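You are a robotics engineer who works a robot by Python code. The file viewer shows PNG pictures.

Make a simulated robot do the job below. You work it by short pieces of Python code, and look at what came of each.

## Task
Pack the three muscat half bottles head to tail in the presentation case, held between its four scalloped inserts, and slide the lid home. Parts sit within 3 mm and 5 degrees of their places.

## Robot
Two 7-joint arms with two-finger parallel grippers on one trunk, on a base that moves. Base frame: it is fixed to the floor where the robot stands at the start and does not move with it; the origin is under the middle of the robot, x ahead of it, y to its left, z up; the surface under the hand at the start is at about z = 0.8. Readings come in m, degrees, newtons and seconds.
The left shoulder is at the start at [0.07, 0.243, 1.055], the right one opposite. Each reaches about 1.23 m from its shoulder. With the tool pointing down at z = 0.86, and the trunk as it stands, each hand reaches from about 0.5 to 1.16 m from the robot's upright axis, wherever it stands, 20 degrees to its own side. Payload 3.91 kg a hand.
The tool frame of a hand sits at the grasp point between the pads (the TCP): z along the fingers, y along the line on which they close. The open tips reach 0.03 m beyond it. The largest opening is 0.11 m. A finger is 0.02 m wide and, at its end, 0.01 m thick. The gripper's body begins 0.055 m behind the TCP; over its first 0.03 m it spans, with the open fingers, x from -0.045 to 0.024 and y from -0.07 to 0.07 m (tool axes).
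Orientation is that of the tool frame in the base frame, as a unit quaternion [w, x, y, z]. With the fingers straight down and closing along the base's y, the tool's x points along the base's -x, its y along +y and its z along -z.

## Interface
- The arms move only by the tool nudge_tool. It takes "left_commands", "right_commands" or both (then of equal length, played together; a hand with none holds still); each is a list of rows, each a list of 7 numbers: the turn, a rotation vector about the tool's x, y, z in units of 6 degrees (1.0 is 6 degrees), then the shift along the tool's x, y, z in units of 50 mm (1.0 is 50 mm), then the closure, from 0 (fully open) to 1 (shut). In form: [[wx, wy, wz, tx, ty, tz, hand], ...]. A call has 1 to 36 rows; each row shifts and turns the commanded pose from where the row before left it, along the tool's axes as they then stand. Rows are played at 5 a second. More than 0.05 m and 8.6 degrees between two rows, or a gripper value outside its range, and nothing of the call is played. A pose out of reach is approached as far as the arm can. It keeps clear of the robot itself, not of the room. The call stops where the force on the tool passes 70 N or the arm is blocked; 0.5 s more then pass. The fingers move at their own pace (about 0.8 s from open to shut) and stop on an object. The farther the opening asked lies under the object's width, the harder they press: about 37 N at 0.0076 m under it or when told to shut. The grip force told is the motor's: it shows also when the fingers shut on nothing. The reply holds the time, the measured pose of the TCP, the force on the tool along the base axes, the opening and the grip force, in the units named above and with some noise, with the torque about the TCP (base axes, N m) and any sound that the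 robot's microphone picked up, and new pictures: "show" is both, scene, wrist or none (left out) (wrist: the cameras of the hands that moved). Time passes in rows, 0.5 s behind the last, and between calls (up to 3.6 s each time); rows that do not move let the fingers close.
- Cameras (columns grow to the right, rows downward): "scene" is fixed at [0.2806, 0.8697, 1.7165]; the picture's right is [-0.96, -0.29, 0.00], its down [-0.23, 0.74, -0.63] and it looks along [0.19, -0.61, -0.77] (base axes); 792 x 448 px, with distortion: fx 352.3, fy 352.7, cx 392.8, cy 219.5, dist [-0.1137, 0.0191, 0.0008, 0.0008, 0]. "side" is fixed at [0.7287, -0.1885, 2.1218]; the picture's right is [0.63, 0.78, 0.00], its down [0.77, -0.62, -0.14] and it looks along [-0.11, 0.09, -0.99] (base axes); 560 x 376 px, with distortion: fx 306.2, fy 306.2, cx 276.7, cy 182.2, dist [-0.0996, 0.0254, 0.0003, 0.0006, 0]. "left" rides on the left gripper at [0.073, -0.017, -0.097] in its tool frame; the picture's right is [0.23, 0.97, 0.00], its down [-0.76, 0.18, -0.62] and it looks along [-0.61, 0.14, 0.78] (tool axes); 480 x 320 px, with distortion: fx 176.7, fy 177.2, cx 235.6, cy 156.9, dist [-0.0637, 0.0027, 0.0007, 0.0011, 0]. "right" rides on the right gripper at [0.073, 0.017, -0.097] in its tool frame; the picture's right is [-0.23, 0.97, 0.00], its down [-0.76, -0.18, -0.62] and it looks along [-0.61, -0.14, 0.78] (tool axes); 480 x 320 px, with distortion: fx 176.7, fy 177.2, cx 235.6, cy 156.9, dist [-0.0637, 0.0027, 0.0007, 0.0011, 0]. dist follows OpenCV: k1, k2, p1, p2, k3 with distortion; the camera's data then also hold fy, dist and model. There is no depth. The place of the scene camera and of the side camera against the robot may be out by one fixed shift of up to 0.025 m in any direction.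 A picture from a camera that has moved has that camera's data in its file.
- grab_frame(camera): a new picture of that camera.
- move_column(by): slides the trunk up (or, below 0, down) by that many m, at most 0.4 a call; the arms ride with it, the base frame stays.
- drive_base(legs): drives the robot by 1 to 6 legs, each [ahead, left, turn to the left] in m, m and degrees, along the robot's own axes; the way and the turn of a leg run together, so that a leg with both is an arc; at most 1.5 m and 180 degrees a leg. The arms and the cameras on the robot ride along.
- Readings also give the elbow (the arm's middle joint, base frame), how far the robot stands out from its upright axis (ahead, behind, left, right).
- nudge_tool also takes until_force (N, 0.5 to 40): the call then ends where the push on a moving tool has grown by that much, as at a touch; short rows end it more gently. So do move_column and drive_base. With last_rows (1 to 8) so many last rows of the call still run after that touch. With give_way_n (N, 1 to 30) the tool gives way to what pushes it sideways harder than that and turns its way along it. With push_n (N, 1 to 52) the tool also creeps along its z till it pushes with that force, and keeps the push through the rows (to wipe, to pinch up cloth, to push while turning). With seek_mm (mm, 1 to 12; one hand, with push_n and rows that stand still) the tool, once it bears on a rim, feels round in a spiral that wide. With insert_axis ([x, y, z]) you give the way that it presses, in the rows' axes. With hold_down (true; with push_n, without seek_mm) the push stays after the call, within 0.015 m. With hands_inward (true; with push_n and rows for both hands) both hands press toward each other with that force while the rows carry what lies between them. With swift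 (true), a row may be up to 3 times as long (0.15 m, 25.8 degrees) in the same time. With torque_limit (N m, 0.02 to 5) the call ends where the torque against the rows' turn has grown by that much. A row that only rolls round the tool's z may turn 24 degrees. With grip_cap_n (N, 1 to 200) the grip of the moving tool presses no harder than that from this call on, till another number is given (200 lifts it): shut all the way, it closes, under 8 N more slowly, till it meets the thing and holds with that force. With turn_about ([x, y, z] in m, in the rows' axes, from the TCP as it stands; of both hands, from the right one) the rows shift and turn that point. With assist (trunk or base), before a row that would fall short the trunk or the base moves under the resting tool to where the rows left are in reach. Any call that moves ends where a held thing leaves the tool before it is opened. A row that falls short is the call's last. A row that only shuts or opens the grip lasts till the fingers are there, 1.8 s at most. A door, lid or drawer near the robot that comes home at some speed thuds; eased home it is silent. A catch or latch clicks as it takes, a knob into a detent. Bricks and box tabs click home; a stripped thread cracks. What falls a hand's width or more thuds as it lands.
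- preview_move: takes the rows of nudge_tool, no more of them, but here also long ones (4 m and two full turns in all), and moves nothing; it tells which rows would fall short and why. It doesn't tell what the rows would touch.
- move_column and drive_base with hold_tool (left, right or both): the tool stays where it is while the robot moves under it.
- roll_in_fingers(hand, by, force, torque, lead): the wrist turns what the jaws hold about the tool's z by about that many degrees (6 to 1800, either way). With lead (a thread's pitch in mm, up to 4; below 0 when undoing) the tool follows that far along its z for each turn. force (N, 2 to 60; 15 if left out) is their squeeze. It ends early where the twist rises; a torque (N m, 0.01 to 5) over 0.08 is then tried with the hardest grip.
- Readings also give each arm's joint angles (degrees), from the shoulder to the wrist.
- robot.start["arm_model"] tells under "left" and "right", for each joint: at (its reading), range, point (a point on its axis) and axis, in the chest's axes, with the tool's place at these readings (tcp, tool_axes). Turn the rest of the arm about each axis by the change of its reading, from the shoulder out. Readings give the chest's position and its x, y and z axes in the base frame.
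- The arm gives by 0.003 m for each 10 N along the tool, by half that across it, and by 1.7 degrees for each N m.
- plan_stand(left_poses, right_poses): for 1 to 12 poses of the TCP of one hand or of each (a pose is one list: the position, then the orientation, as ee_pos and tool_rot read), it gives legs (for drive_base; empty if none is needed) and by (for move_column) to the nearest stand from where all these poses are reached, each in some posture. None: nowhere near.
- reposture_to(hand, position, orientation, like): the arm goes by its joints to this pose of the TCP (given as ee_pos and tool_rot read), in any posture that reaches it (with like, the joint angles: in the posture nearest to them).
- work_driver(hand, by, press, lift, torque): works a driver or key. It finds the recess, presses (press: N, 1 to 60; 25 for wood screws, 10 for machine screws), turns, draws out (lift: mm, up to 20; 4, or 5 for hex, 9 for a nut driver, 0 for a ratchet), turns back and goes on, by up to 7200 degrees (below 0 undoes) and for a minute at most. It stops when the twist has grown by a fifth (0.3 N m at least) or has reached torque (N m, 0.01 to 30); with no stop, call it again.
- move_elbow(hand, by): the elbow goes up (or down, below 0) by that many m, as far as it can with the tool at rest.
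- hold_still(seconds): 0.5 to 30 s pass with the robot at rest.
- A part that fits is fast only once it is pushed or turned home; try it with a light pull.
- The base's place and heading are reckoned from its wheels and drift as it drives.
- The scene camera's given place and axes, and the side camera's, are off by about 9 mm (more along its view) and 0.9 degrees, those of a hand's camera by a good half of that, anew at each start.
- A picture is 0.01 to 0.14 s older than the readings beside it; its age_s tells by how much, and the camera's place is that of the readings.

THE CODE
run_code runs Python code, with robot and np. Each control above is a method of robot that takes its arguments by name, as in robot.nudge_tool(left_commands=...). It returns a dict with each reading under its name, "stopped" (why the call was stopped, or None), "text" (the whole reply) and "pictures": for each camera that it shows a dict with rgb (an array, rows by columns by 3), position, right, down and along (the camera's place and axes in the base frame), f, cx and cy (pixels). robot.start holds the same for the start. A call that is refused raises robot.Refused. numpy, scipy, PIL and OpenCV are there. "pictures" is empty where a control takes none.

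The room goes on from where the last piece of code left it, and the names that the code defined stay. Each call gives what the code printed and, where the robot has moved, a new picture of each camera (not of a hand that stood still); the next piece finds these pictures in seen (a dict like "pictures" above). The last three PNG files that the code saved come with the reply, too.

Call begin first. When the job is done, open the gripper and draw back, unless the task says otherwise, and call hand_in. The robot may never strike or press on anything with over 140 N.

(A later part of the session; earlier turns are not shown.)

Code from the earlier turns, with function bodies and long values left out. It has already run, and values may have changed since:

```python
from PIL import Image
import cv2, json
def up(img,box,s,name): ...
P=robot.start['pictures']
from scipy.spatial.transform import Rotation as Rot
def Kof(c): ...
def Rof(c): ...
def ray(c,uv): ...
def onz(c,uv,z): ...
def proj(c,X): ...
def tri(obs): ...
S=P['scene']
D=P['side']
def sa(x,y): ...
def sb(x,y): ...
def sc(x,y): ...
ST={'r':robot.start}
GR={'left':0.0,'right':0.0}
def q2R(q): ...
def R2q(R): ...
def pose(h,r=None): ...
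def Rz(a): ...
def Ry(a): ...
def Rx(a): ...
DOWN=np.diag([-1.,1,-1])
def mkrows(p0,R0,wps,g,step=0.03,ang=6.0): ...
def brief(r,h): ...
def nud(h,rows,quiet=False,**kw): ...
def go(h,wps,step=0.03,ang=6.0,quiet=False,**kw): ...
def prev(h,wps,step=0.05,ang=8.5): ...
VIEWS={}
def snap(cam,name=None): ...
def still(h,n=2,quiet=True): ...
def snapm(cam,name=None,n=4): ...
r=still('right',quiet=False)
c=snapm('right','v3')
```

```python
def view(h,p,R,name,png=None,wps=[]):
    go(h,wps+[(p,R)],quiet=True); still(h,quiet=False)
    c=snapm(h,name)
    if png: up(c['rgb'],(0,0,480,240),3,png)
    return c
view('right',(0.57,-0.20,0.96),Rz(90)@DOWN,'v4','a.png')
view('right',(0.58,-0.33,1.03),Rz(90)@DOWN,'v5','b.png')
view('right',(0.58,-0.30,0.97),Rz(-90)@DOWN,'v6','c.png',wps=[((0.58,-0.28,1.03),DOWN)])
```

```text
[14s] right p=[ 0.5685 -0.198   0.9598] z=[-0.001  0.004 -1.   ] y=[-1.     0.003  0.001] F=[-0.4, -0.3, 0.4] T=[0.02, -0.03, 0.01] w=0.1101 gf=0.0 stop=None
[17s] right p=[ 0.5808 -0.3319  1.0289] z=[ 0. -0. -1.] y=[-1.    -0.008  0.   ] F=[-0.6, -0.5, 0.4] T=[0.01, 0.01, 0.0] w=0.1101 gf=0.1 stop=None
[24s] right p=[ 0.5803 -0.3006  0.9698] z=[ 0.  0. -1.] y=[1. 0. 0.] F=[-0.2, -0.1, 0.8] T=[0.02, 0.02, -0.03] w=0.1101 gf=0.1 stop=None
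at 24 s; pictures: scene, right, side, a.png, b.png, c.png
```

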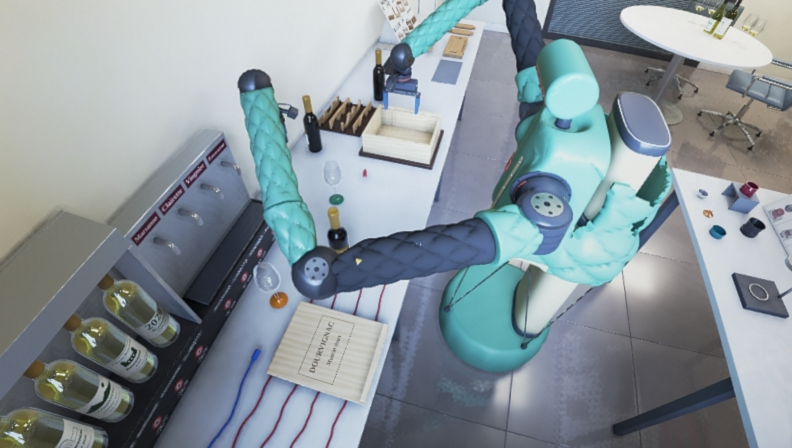

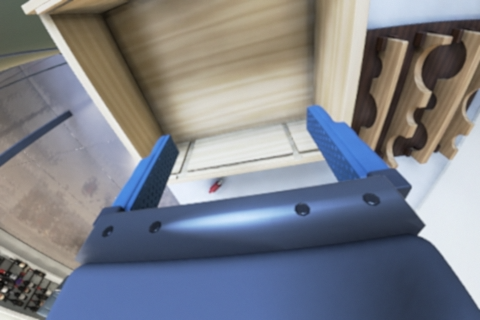

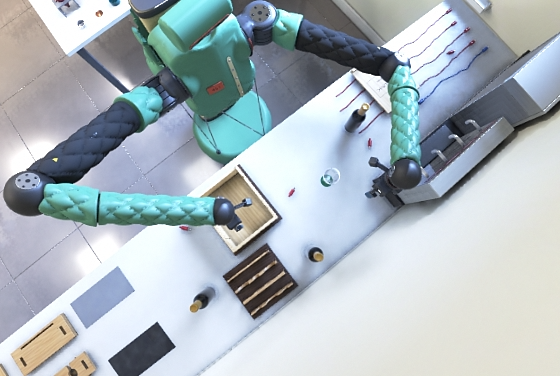

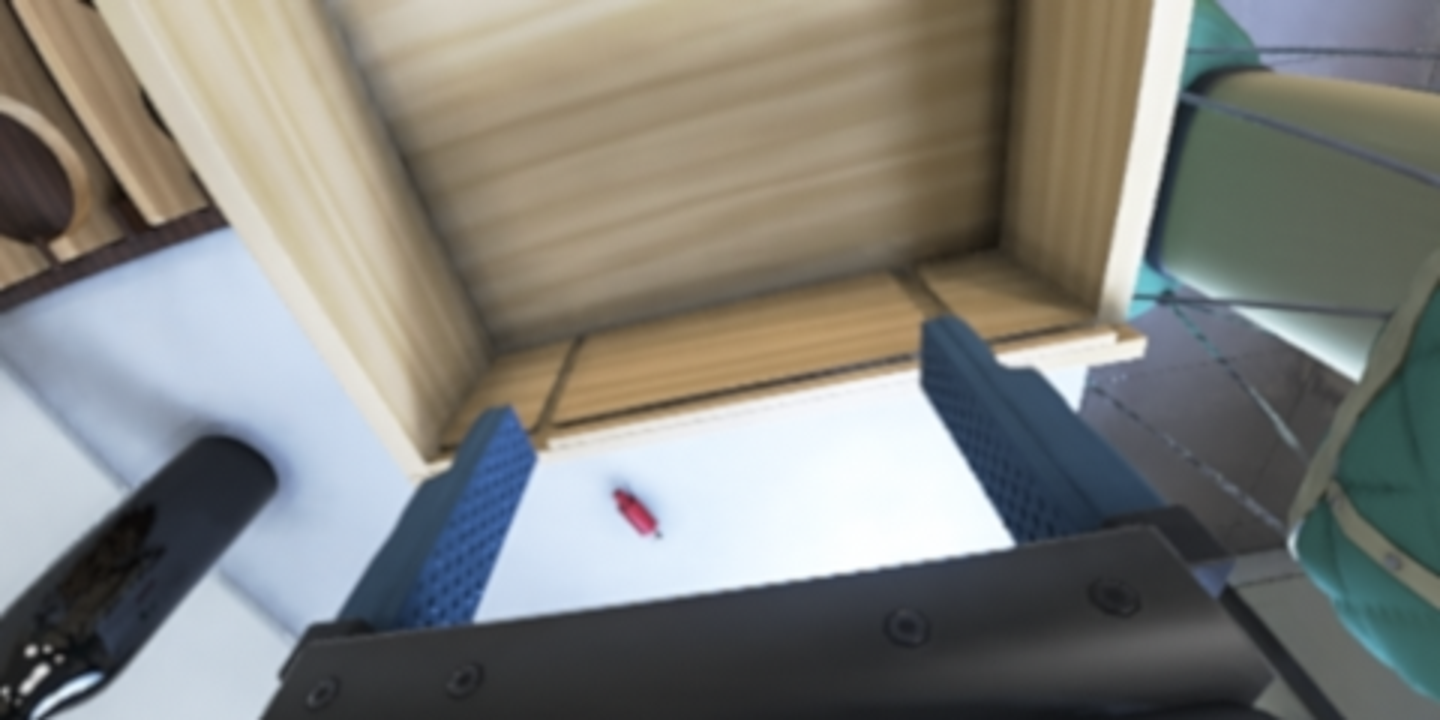

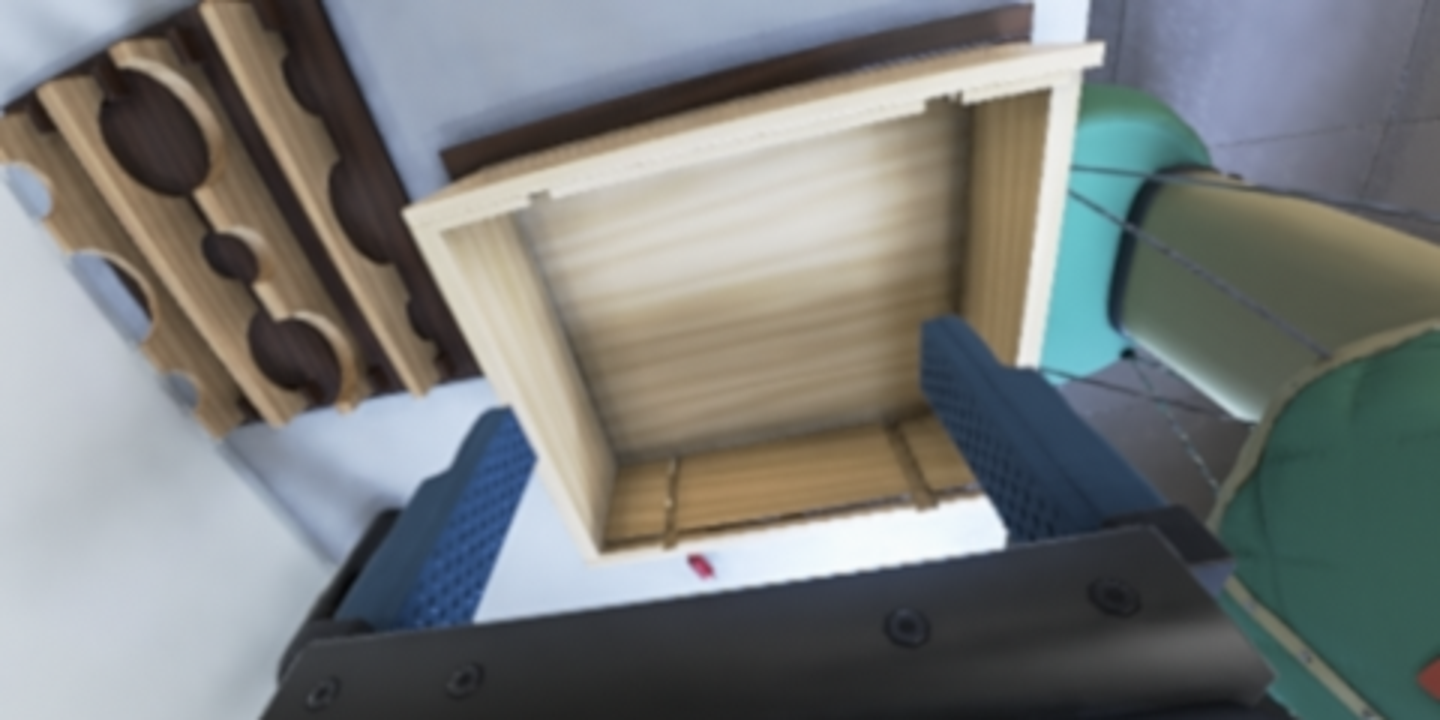

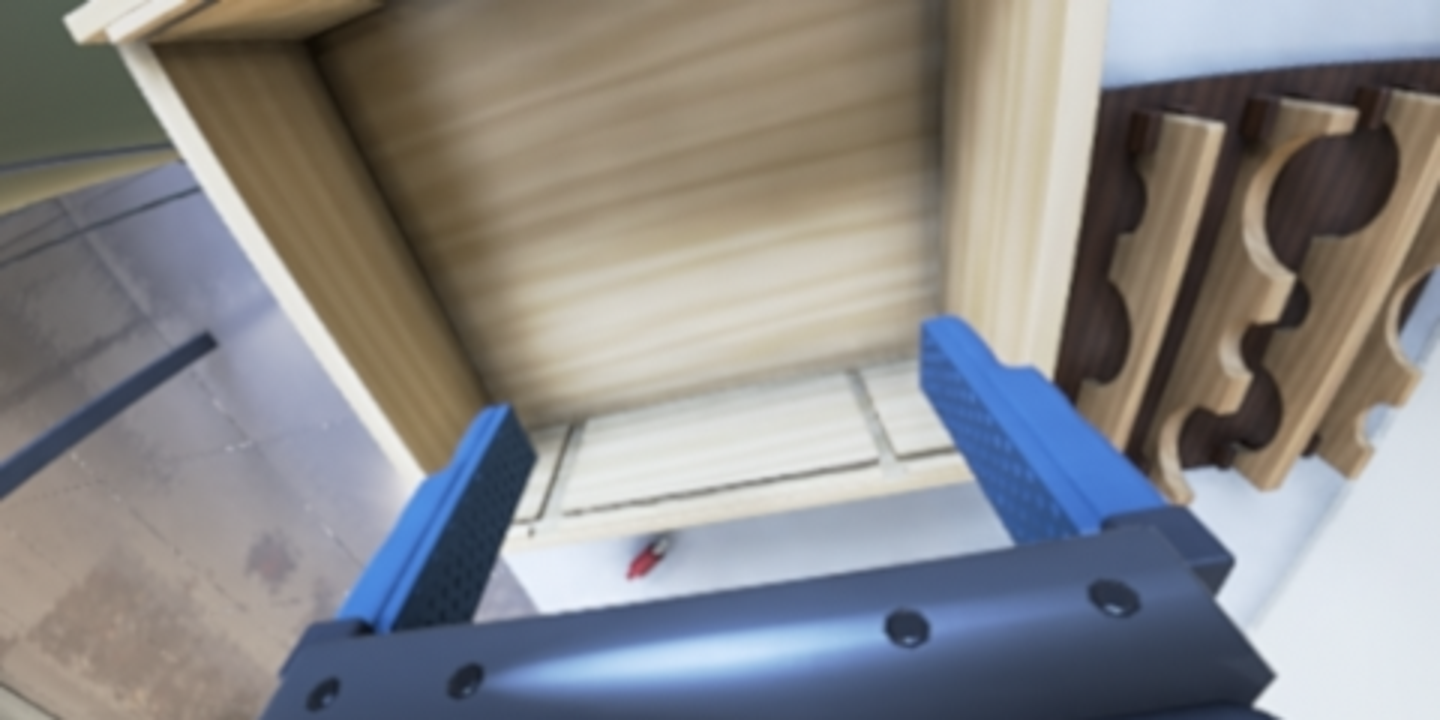

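```python
view('right',(0.84,-0.42,1.0),Rz(-90)@DOWN,'v7','a.png',wps=[((0.60,-0.33,1.0),Rz(-90)@DOWN)])
view('right',(0.82,-0.38,0.98),DOWN,'v8','b.png')
view('right',(0.86,-0.36,0.98),Rz(90)@DOWN,'v9','c.png')
```

```text
[27s] right p=[ 0.8397 -0.4206  1.0013] z=[ 0.001 -0.004 -1.   ] y=[ 1.    -0.008  0.001] F=[-0.2, -0.1, -0.4] T=[-0.01, -0.01, -0.02] w=0.1101 gf=0.1 stop=None
[31s] right p=[ 0.8191 -0.3793  0.9801] z=[ 0.002  0.004 -1.   ] y=[-0.008  1.     0.004] F=[-0.2, 0.5, 0.7] T=[0.0, 0.03, -0.03] w=0.1101 gf=0.1 stop=None
[35s] right p=[ 0.8606 -0.3598  0.9803] z=[-0.004 -0.001 -1.   ] y=[-1.     0.006  0.004] F=[-0.3, 0.3, -0.5] T=[-0.01, 0.04, -0.02] w=0.1101 gf=0.1 stop=None
at 35 s; pictures: scene, right, side, a.png, b.png, c.png
```

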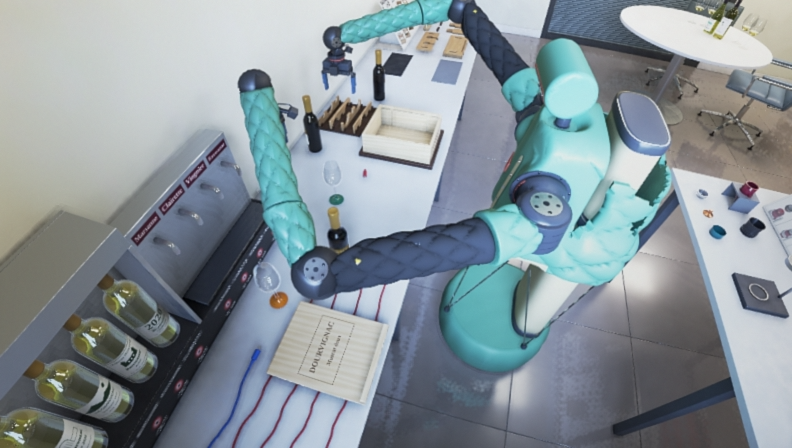

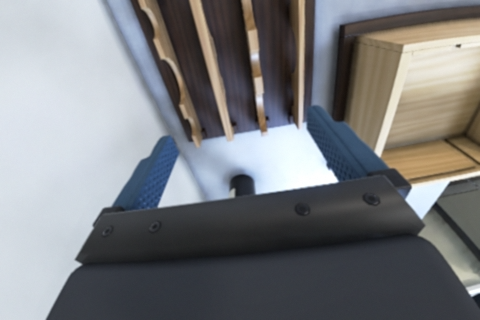

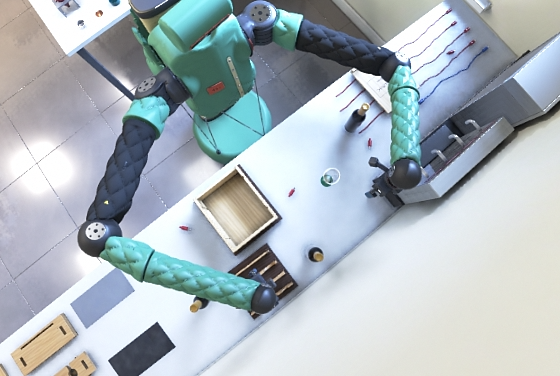

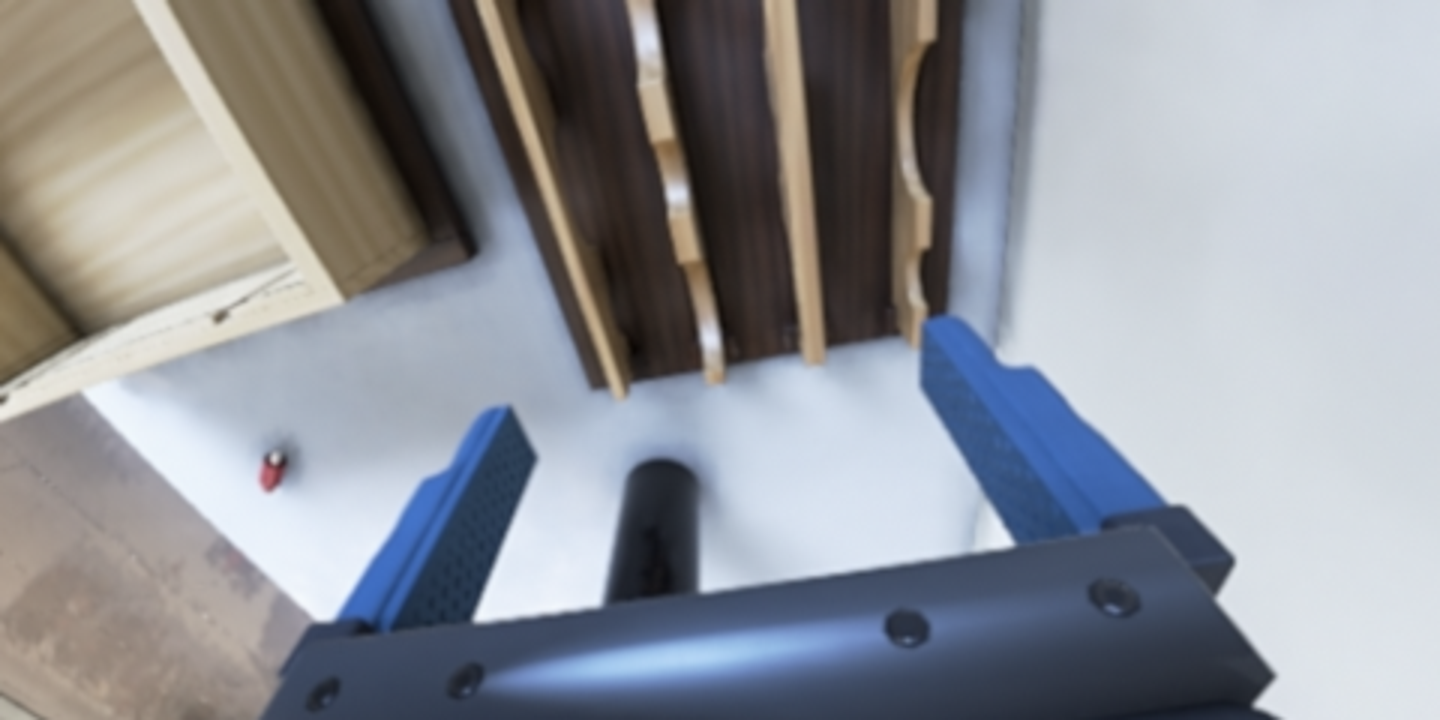

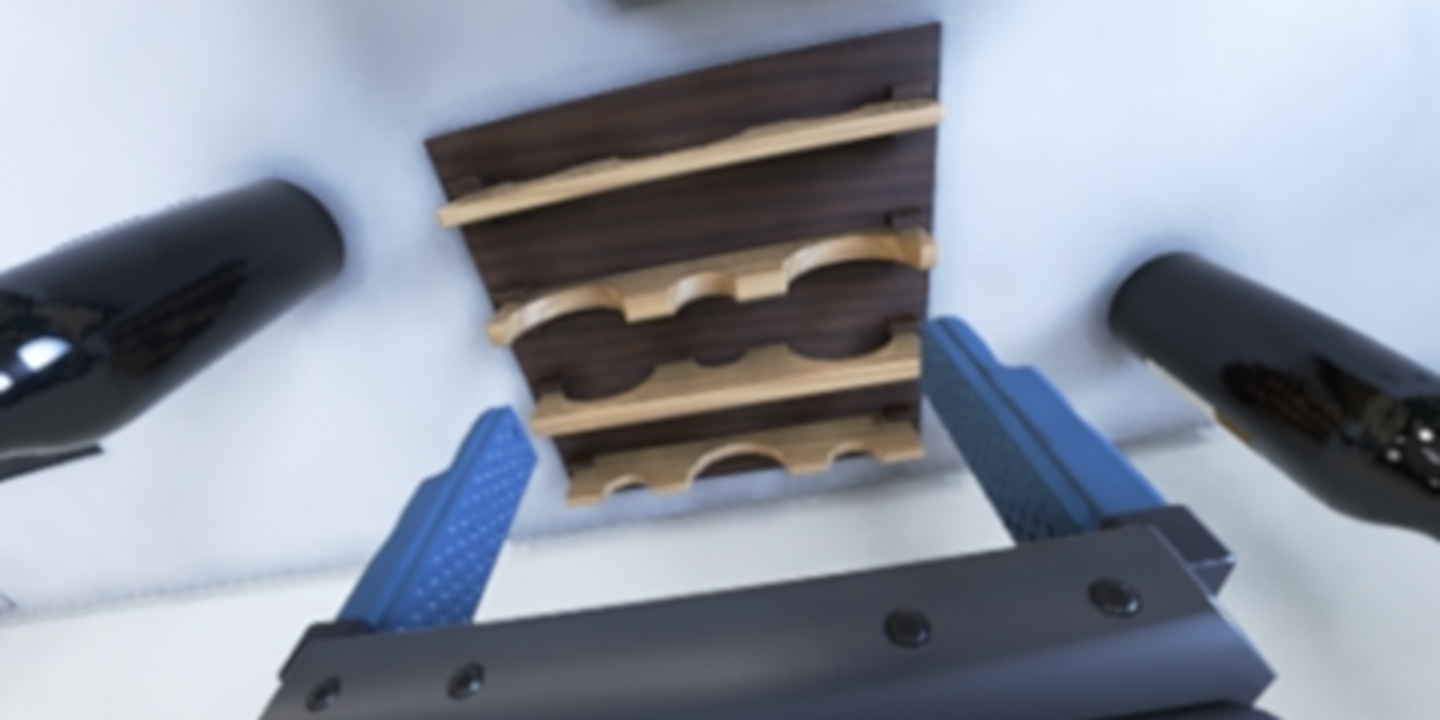

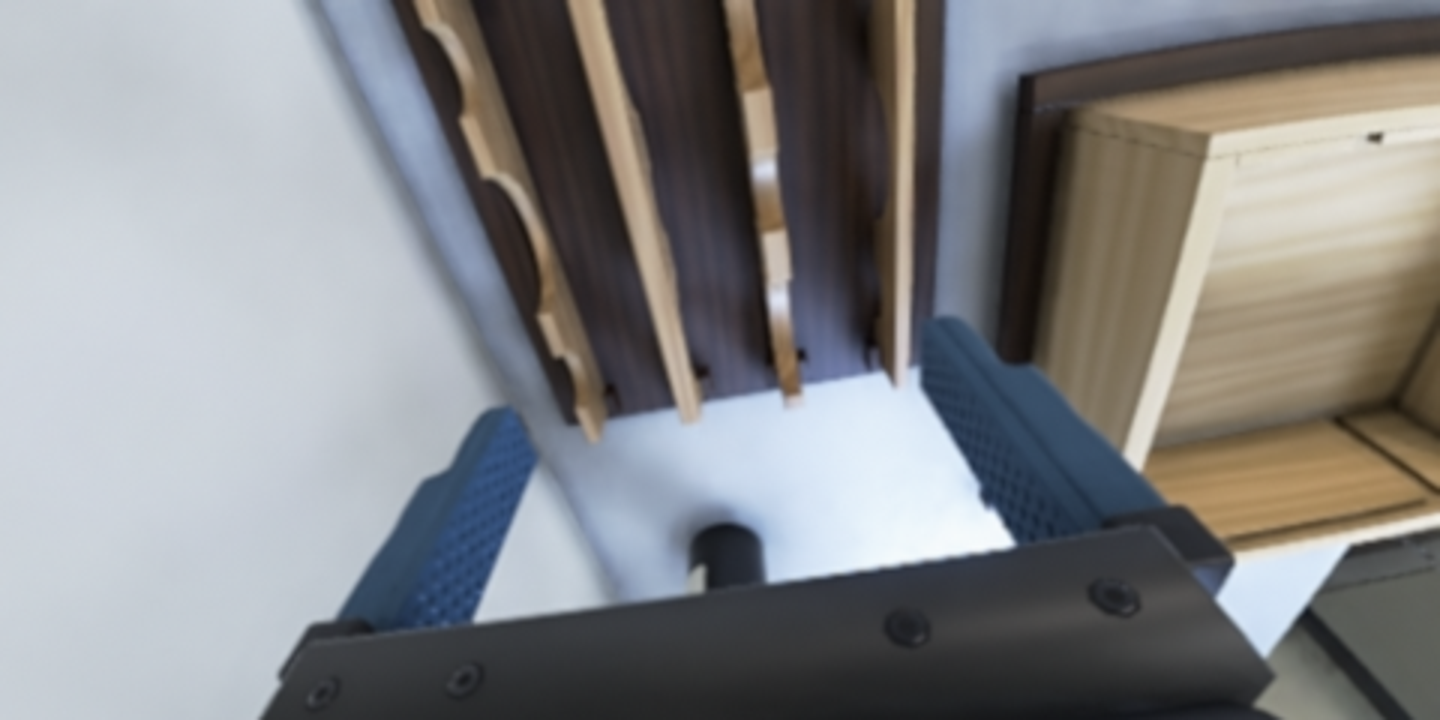

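```python
from scipy.optimize import least_squares
def s3(x,y): return np.array([(x+.5)/3-.5,(y+.5)/3-.5])
OBS={'FR':dict(v0=(628,541),v1=(575,602),v5=(403,211),v7=(345,301),v9=(1207,136)),
'FL':dict(v0=(928,490),v2=(1031,358),v3=(577,487),v4=(413,478),v5=(592,563)),
'NL':dict(v0=(941,16),v3=(1098,402),v4=(1145,354),v6=(63,17)),
'NR':dict(v0=(458,141),v5=(1104,42)),
'mFR':dict(v5=(440,151),v7=(478,256),v9=(1020,75)),
'mNR':dict(v0=(475,105),v5=(1033,3)),
'rNR':dict(v0=(548,516),v2=(417,450),v7=(590,391),v8=(424,142)),
'rNL':dict(v2=(767,407),v8=(941,21)),
'rFL':dict(v3=(175,348),v9=(567,426)),
'i1R':dict(v7=(621,399),v8=(440,218),v5=(205,3)),
'i1L':dict(v9=(897,388),v8=(943,113),v5=(416,396),v3=(371,291),v6=(1222,126)),
'i3R':dict(v7=(815,364),v8=(532,428),v5=(42,93)),
'i3L':dict(v9=(688,421),v5=(275,424),v3=(215,334)),
}
HE={'right':np.zeros(6),'left':np.zeros(6)}
def cor(c,he=None):
    if 'hand' not in c: return c
    he=HE[c['hand']] if he is None else he
    R=Rof(c); R2=R@Rot.from_rotvec(he[3:]).as_matrix()
    d=dict(c); d['position']=c['position']+R@he[:3]; d['right'],d['down'],d['along']=R2.T; d.pop('hand'); return d
names=list(OBS)
X0=np.array([tri([(VIEWS[v],s3(*p)) for v,p in OBS[n].items()])[0] for n in names])
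def res(x):
    he=x[:6];X=x[6:].reshape(-1,3);o=[]
    cs={v:cor(c,he) for v,c in VIEWS.items()}
    for n,Xi in zip(names,X):
        for v,p in OBS[n].items(): o+=list(proj(cs[v],Xi)[0]-s3(*p))
    return np.r_[o,he[:3]/0.005*.5,he[3:]/0.01*.5]
x0=np.r_[np.zeros(6),X0.ravel()]
s=least_squares(res,x0,loss='soft_l1',f_scale=0.7,x_scale=0.01)
print(np.std(res(x0)),np.std(s.fun),s.x[:3]*1000,np.degrees(s.x[3:6]))
for n,X in zip(names,s.x[6:].reshape(-1,3)): print(n,X)
print(s.fun.round(1))
HE['right']=s.x[:6].copy()
```

```text
1.1586709941349767 0.6785203505155695 [-0.4671  0.6558  1.2002] [-0.083  -0.2215 -0.2042]
FR [ 0.6995 -0.3851  0.8989]
FL [ 0.6991 -0.1662  0.8979]
NL [ 0.4305 -0.1639  0.9013]
NR [ 0.4279 -0.3833  0.8981]
mFR [ 0.7161 -0.4002  0.8078]
mNR [ 0.4141 -0.398   0.815 ]
rNR [ 0.744  -0.4988  0.7991]
rNL [ 0.7525 -0.2699  0.8132]
rFL [ 0.9717 -0.276   0.8063]
i1R [ 0.7739 -0.485   0.8444]
i1L [ 0.782  -0.2811  0.8462]
i3R [ 0.8808 -0.4862  0.8486]
i3L [ 0.8914 -0.2842  0.8437]
[ 1.   0.2  1.5 -0.3 -0.5 -0.2 -0.4 -0.3  0.2 -0.9 -0.6  0.5 -0.9 -1.1 -1.2  0.2  2.7  2.  -0.9  0.2  0.1 -0.1 -0.4 -0.4  0.2  0.6  0.1  0.2 -0.1 -0.  -0.
  0.  -0.1 -0.1 -0.2 -0.1 -0.1 -0.   1.2  0.2  0.3 -0.4  0.   0.2  0.5  0.2  1.  -0.2 -0.4 -0.9 -1.6 -0.3  0.6  0.2 -0.   0.   0.  -0.  -0.4  0.2 -0.   0.8
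  0.4 -0.   1.  -0.   0.2  1.3  0.1  0.4 -0.8 -0.4 -1.  -0.3 -0.7  0.1  1.6  1.4  0.1 -0.6 -0.1  0.5  1.   0.  -0.4 -0.7 -0.   0.1  0.1 -0.1 -0.2 -0.2]
at 35 s; pictures: none, as the robot has not moved
```

```python
from PIL import ImageDraw
def ortho(c,o,eu,ev,ur,vr,res=0.0004,grid=0.01,lab=True):
    # image: columns along eu from ur[0]..ur[1], rows along ev from vr[0]..vr[1]
    c=cor(c); nu=int(abs(ur[1]-ur[0])/res); nv=int(abs(vr[1]-vr[0])/res)
    us=np.linspace(ur[0],ur[1],nu+1); vs=np.linspace(vr[0],vr[1],nv+1)
    U,V=np.meshgrid(us,vs); X=np.array(o)+U[...,None]*np.array(eu)+V[...,None]*np.array(ev)
    Y=(X-c['position'])@Rof(c); z=np.maximum(Y[...,2],1e-3); x=Y[...,0]/z;y=Y[...,1]/z
    k1,k2,p1,p2,_=c['dist']; r2=x*x+y*y; f=1+k1*r2+k2*r2*r2
    mx=c['f']*(x*f+2*p1*x*y+p2*(r2+2*x*x))+c['cx']; my=c['fy']*(y*f+p1*(r2+2*y*y)+2*p2*x*y)+c['cy']
    mx[(r2>5)|(Y[...,2]<0.01)]=-10
    im=cv2.remap(c['rgb'],mx.astype(np.float32),my.astype(np.float32),cv2.INTER_CUBIC)
    im=Image.fromarray(im); d=ImageDraw.Draw(im)
    if grid:
        for u in np.arange(np.ceil(min(ur)/grid),np.floor(max(ur)/grid)+1)*grid:
            px=(u-ur[0])/(ur[1]-ur[0])*nu; d.line([(px,0),(px,6)],fill=(255,0,0))
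            if lab and round(u/grid)%2==0: d.text((px-10,7),f'{u*1000:.0f}',fill=(255,0,0))
            for v in np.arange(np.ceil(min(vr)/grid),np.floor(max(vr)/grid)+1)*grid:
                py=(v-vr[0])/(vr[1]-vr[0])*nv; d.point([(px,py),(px+1,py),(px,py+1),(px-1,py),(px,py-1)],fill=(255,0,0))
        for v in np.arange(np.ceil(min(vr)/grid),np.floor(max(vr)/grid)+1)*grid:
            py=(v-vr[0])/(vr[1]-vr[0])*nv; d.line([(0,py),(6,py)],fill=(255,0,0))
            if lab and round(v/grid)%2==0: d.text((8,py-5),f'{v*1000:.0f}',fill=(255,0,0))
    return im
def tile(ims,cols,name):
    w=max(i.width for i in ims);h=max(i.height for i in ims); rows=(len(ims)+cols-1)//cols
    T=Image.new('RGB',(cols*(w+4),rows*(h+4)),(255,255,255))
    for k,i in enumerate(ims): T.paste(i,((k%cols)*(w+4),(k//cols)*(h+4)))
    T.save(name)
EX,EY,EZ=np.eye(3)
tile([ortho(VIEWS[v],(0,0,0.8985),EX,EY,(0.41,0.72),(-0.15,-0.40),0.0004) for v in ['v0','v5','v1','v2']],2,'a.png')
tile([ortho(VIEWS[v],(0,-0.178,0),EX,EZ,(0.41,0.72),(0.91,0.80),0.0004) for v in ['v3','v4','v5','v0','v2','v9']],2,'b.png')
tile([ortho(VIEWS[v],(0,-0.372,0),EX,EZ,(0.41,0.72),(0.91,0.80),0.0004) for v in ['v6','v1','v2','v0']],2,'c.png')
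```

```text
at 35 s; pictures: a.png, b.png, c.png
```

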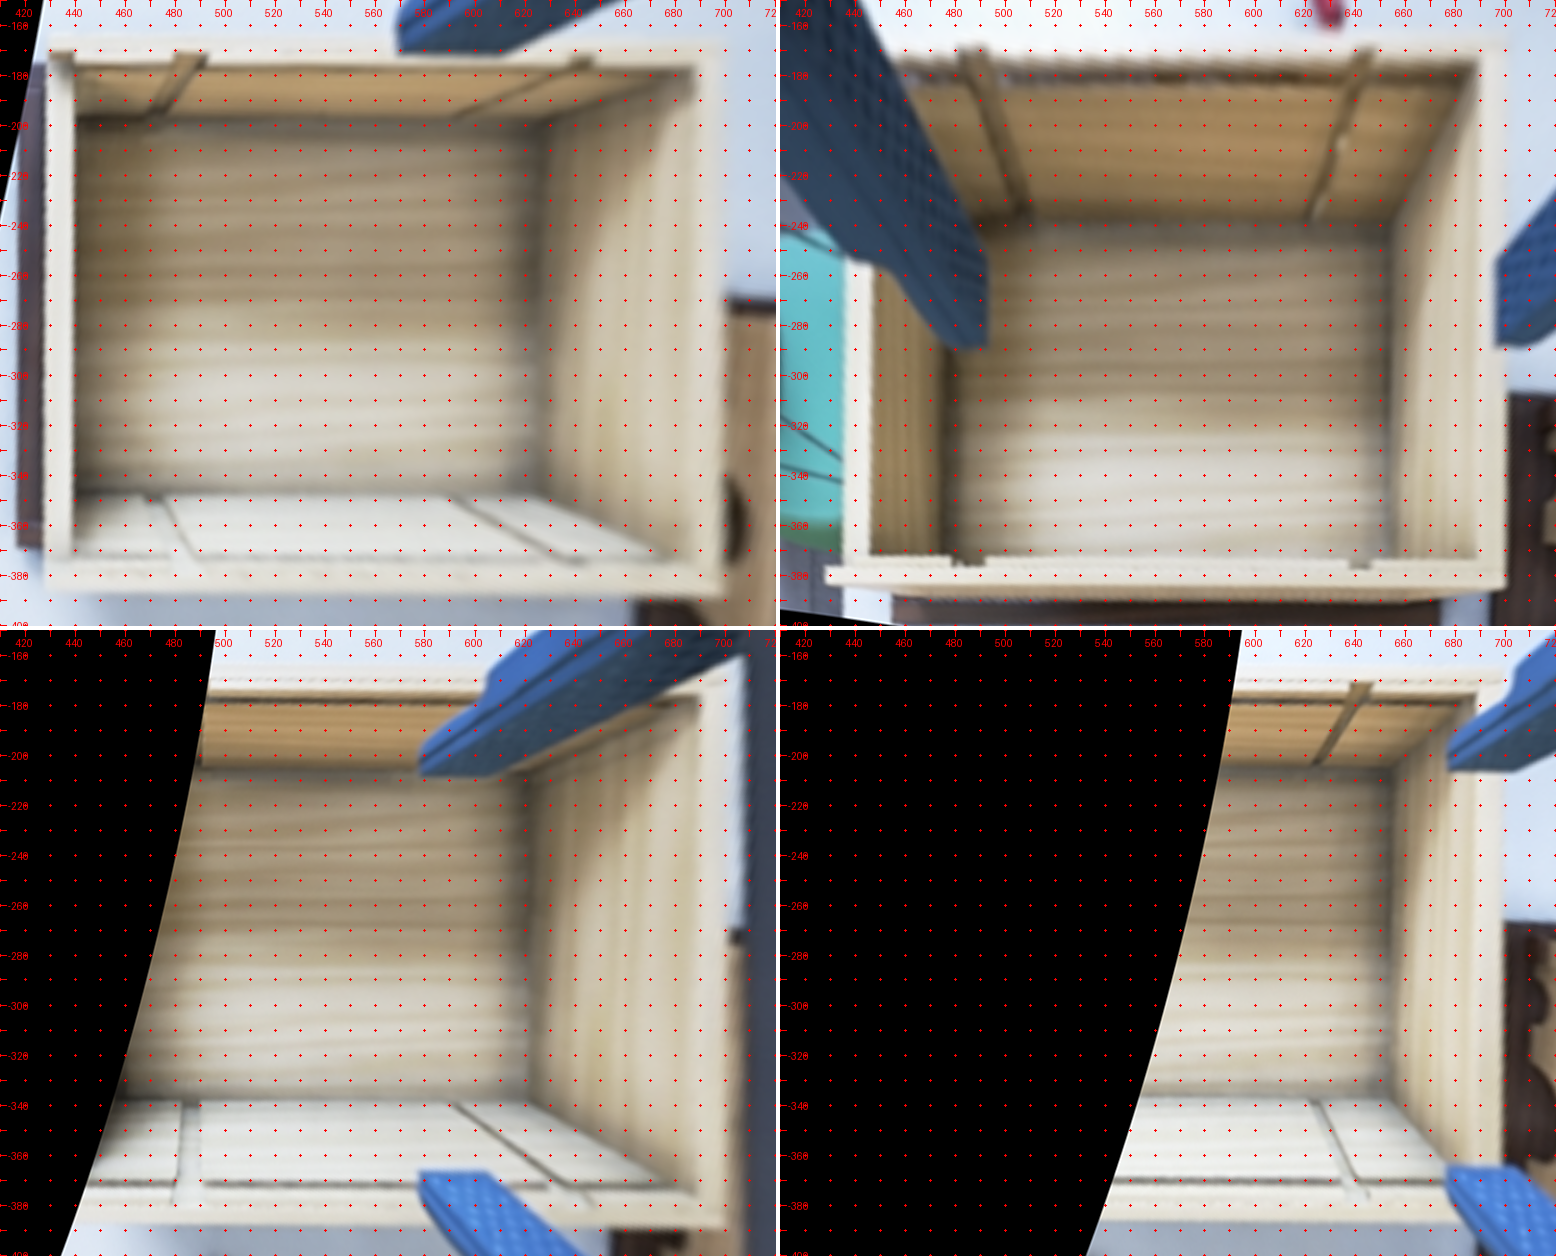

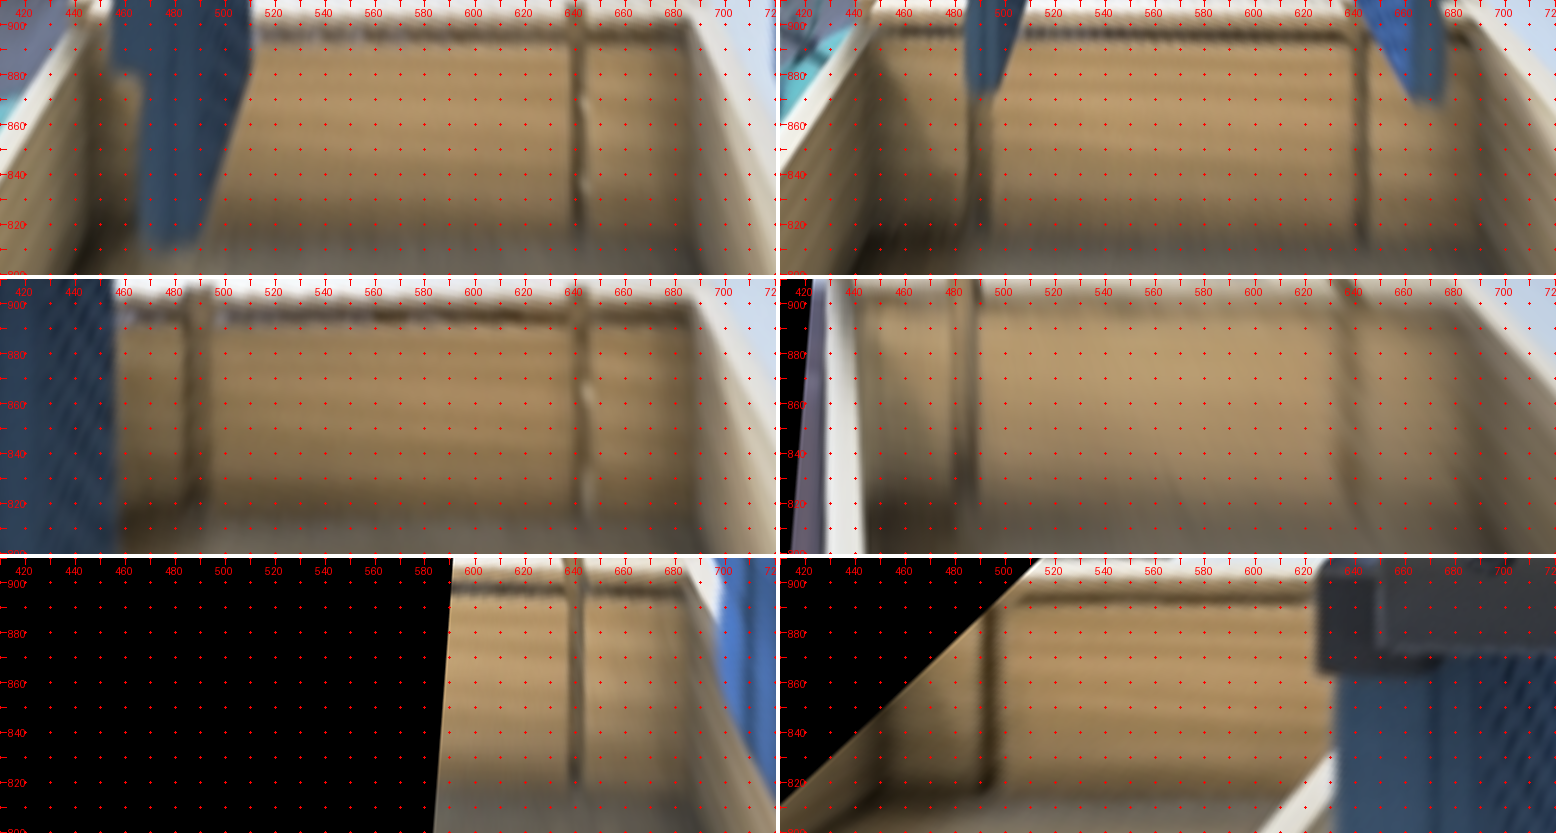

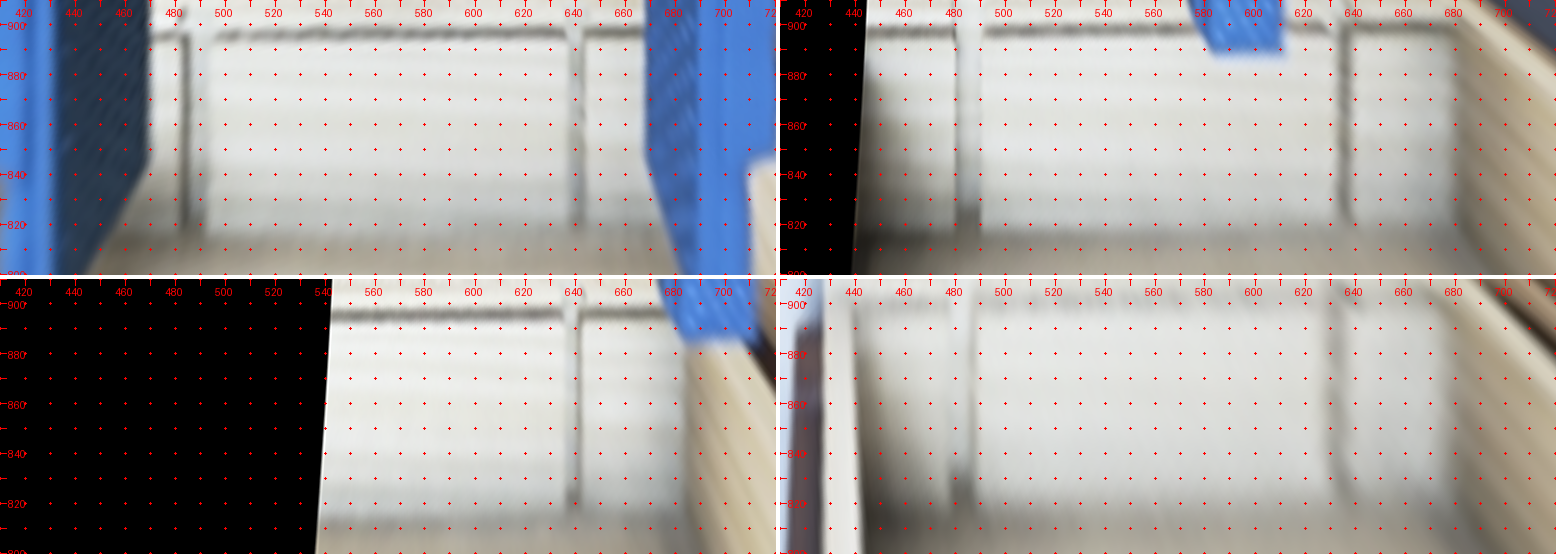

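```python
for i in range(5):
    c=snap('right'); print(c['position'],c['right'],c['along'],c['age_s'],c['rgb'][50,700//3])
for v,c in VIEWS.items(): print(v,(c['tR'].T@Rof(c)).T.ravel().round(4),c['tR'].T@(c['position']-c['tp']))
tile([ortho(VIEWS[v],(0,0,0.846),EX,EY,(0.74,0.99),(-0.26,-0.51),0.0004) for v in ['v7','v8','v9','v5']],2,'a.png')
```

```text
[ 0.8444 -0.4325  1.0787] [-0.9722  0.2341  0.0059] [ 0.1413  0.6061 -0.7827] 0.099 [42 36 37]
[ 0.8444 -0.4325  1.0787] [-0.9722  0.2341  0.0059] [ 0.1413  0.6061 -0.7827] 0.099 [48 42 42]
[ 0.8444 -0.4325  1.0787] [-0.9722  0.2341  0.0059] [ 0.1413  0.6061 -0.7827] 0.099 [47 41 41]
[ 0.8444 -0.4325  1.0787] [-0.9722  0.2341  0.0059] [ 0.1413  0.6061 -0.7827] 0.099 [45 39 40]
[ 0.8444 -0.4325  1.0787] [-0.9722  0.2341  0.0059] [ 0.1413  0.6061 -0.7827] 0.099 [48 41 41]
v0 [-0.2248  0.9744 -0.0013 -0.7615 -0.1766 -0.6238 -0.608  -0.1392  0.7816] [ 0.0731  0.0178 -0.0975]
v1 [-0.226   0.9741 -0.0006 -0.7623 -0.1772 -0.6227 -0.6066 -0.1403  0.7825] [ 0.073   0.0171 -0.0987]
v2 [-0.2262  0.9741 -0.0011 -0.7614 -0.1775 -0.6235 -0.6076 -0.1402  0.7818] [ 0.0724  0.0179 -0.0979]
v3 [-0.2254  0.9742  0.0017 -0.7636 -0.1757 -0.6212 -0.6049 -0.1414  0.7837] [ 0.0705  0.0175 -0.0963]
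v4 [-0.2273  0.9737  0.0014 -0.7635 -0.1775 -0.6209 -0.6044 -0.1422  0.7839] [ 0.0733  0.0143 -0.0988]
v5 [-0.2294  0.9733  0.0032 -0.7616 -0.1775 -0.6234 -0.6062 -0.1453  0.7819] [ 0.0716  0.0175 -0.099 ]
v6 [-0.2271  0.9739  0.0006 -0.7614 -0.1771 -0.6236 -0.6072 -0.1421  0.7818] [ 0.0745  0.0189 -0.1005]
v7 [-0.2274  0.9738  0.0008 -0.7625 -0.1776 -0.6221 -0.6058 -0.142   0.7829] [ 0.0735  0.0191 -0.0986]
v8 [-0.228   0.9736 -0.0014 -0.7625 -0.1794 -0.6216 -0.6055 -0.1408  0.7834] [ 0.0718  0.0169 -0.0983]
v9 [-0.2286  0.9735 -0.0021 -0.7603 -0.1799 -0.6242 -0.608  -0.1412  0.7812] [ 0.0729  0.0162 -0.0982]
at 35 s; pictures: a.png
```

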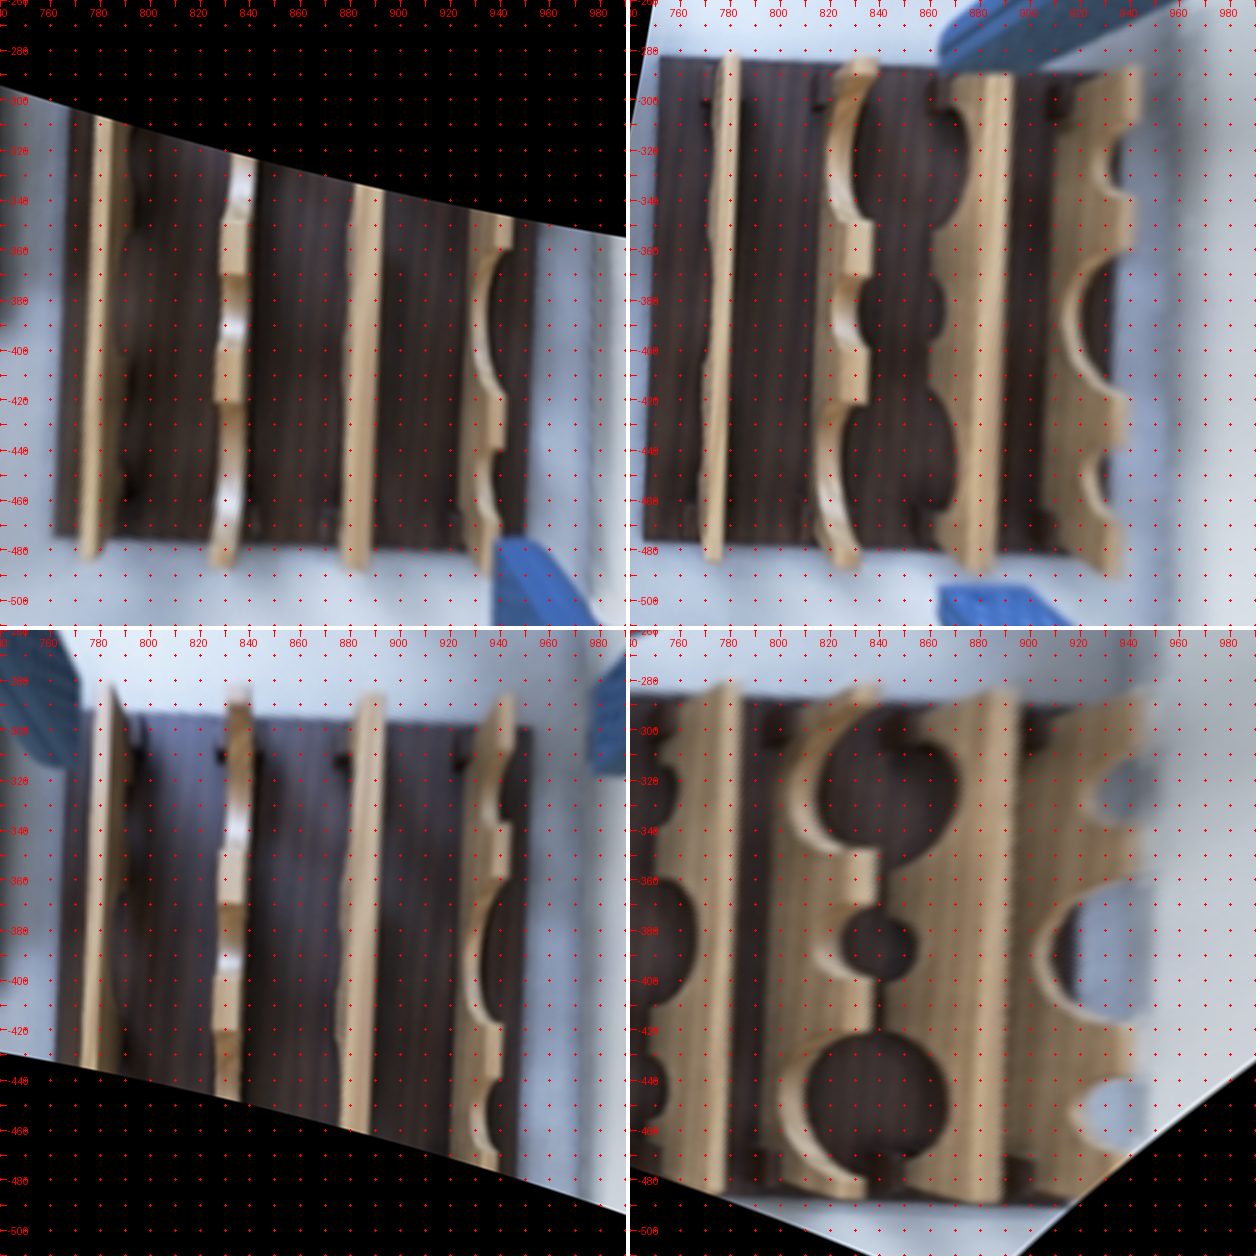

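```python
for i in range(6):
    r=nud('right',[[0,0,0,0,0,0,0]],True,show='wrist'); c0=r['pictures']['right']
    c=snap('right'); print(r['right_ee_pos'],r['right_tool_rot'],c0['position'],c['position'],c['along'],r['chest position'],r['robot x, y, heading'],r['right_joint angles'])
```

```text
[0.8606, -0.3599, 0.9803] [-0.002, -0.704, 0.71, 0.001] [ 0.8444 -0.4326  1.0787] [ 0.8444 -0.4326  1.0787] [ 0.1415  0.6061 -0.7828] [0.0113, -0.0011, 1.0552] [0.0024, -0.0019, -0.2] [-57.5, 134.6, 54.3, 88.4, 112.5, -79.9, -55.6]
[0.8605, -0.3599, 0.9803] [-0.002, -0.704, 0.71, 0.001] [ 0.8443 -0.4327  1.0788] [ 0.8443 -0.4327  1.0788] [ 0.1416  0.6061 -0.7828] [0.0113, -0.0011, 1.0552] [0.0024, -0.0019, -0.2] [-57.5, 134.6, 54.3, 88.4, 112.5, -79.9, -55.6]
[0.8605, -0.3599, 0.9803] [-0.002, -0.704, 0.71, 0.001] [ 0.8443 -0.4327  1.0788] [ 0.8443 -0.4327  1.0788] [ 0.1416  0.6061 -0.7828] [0.0113, -0.0011, 1.0552] [0.0024, -0.0019, -0.2] [-57.5, 134.6, 54.3, 88.4, 112.5, -79.9, -55.6]
[0.8605, -0.3599, 0.9803] [-0.002, -0.704, 0.71, 0.001] [ 0.8443 -0.4327  1.0788] [ 0.8443 -0.4327  1.0788] [ 0.1416  0.6061 -0.7828] [0.0113, -0.0011, 1.0552] [0.0024, -0.0019, -0.2] [-57.5, 134.6, 54.3, 88.4, 112.5, -79.9, -55.6]
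[0.8605, -0.3599, 0.9803] [-0.002, -0.704, 0.71, 0.001] [ 0.8443 -0.4327  1.0787] [ 0.8443 -0.4327  1.0787] [ 0.1416  0.6061 -0.7828] [0.0113, -0.0011, 1.0552] [0.0024, -0.0019, -0.2] [-57.5, 134.6, 54.3, 88.4, 112.5, -79.9, -55.6]
[0.8605, -0.3599, 0.9803] [-0.002, -0.704, 0.71, 0.001] [ 0.8443 -0.4327  1.0787] [ 0.8443 -0.4327  1.0787] [ 0.1416  0.6061 -0.7828] [0.0113, -0.0011, 1.0552] [0.0024, -0.0019, -0.2] [-57.5, 134.6, 54.3, 88.4, 112.5, -79.9, -55.6]
at 37 s; pictures: scene, side
```

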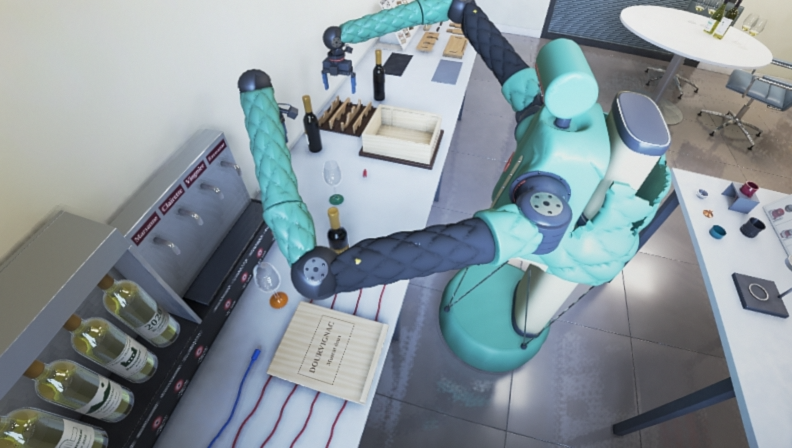

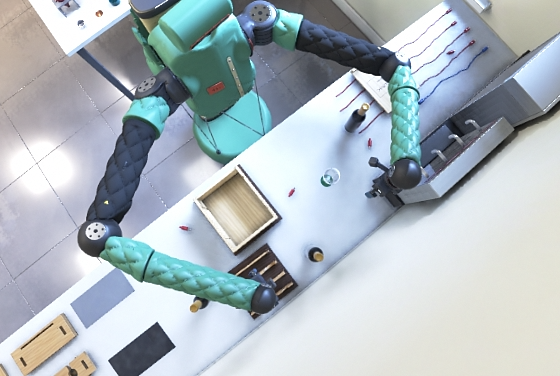

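```python
from scipy.ndimage import map_coordinates
from matplotlib.path import Path as MP
```

```text
Traceback (most recent call last):
  File "code11", line 3, in <module>
    from matplotlib.path import Path as MP
ModuleNotFoundError: No module named 'matplotlib'
at 37 s; pictures: none, as the robot has not moved
```

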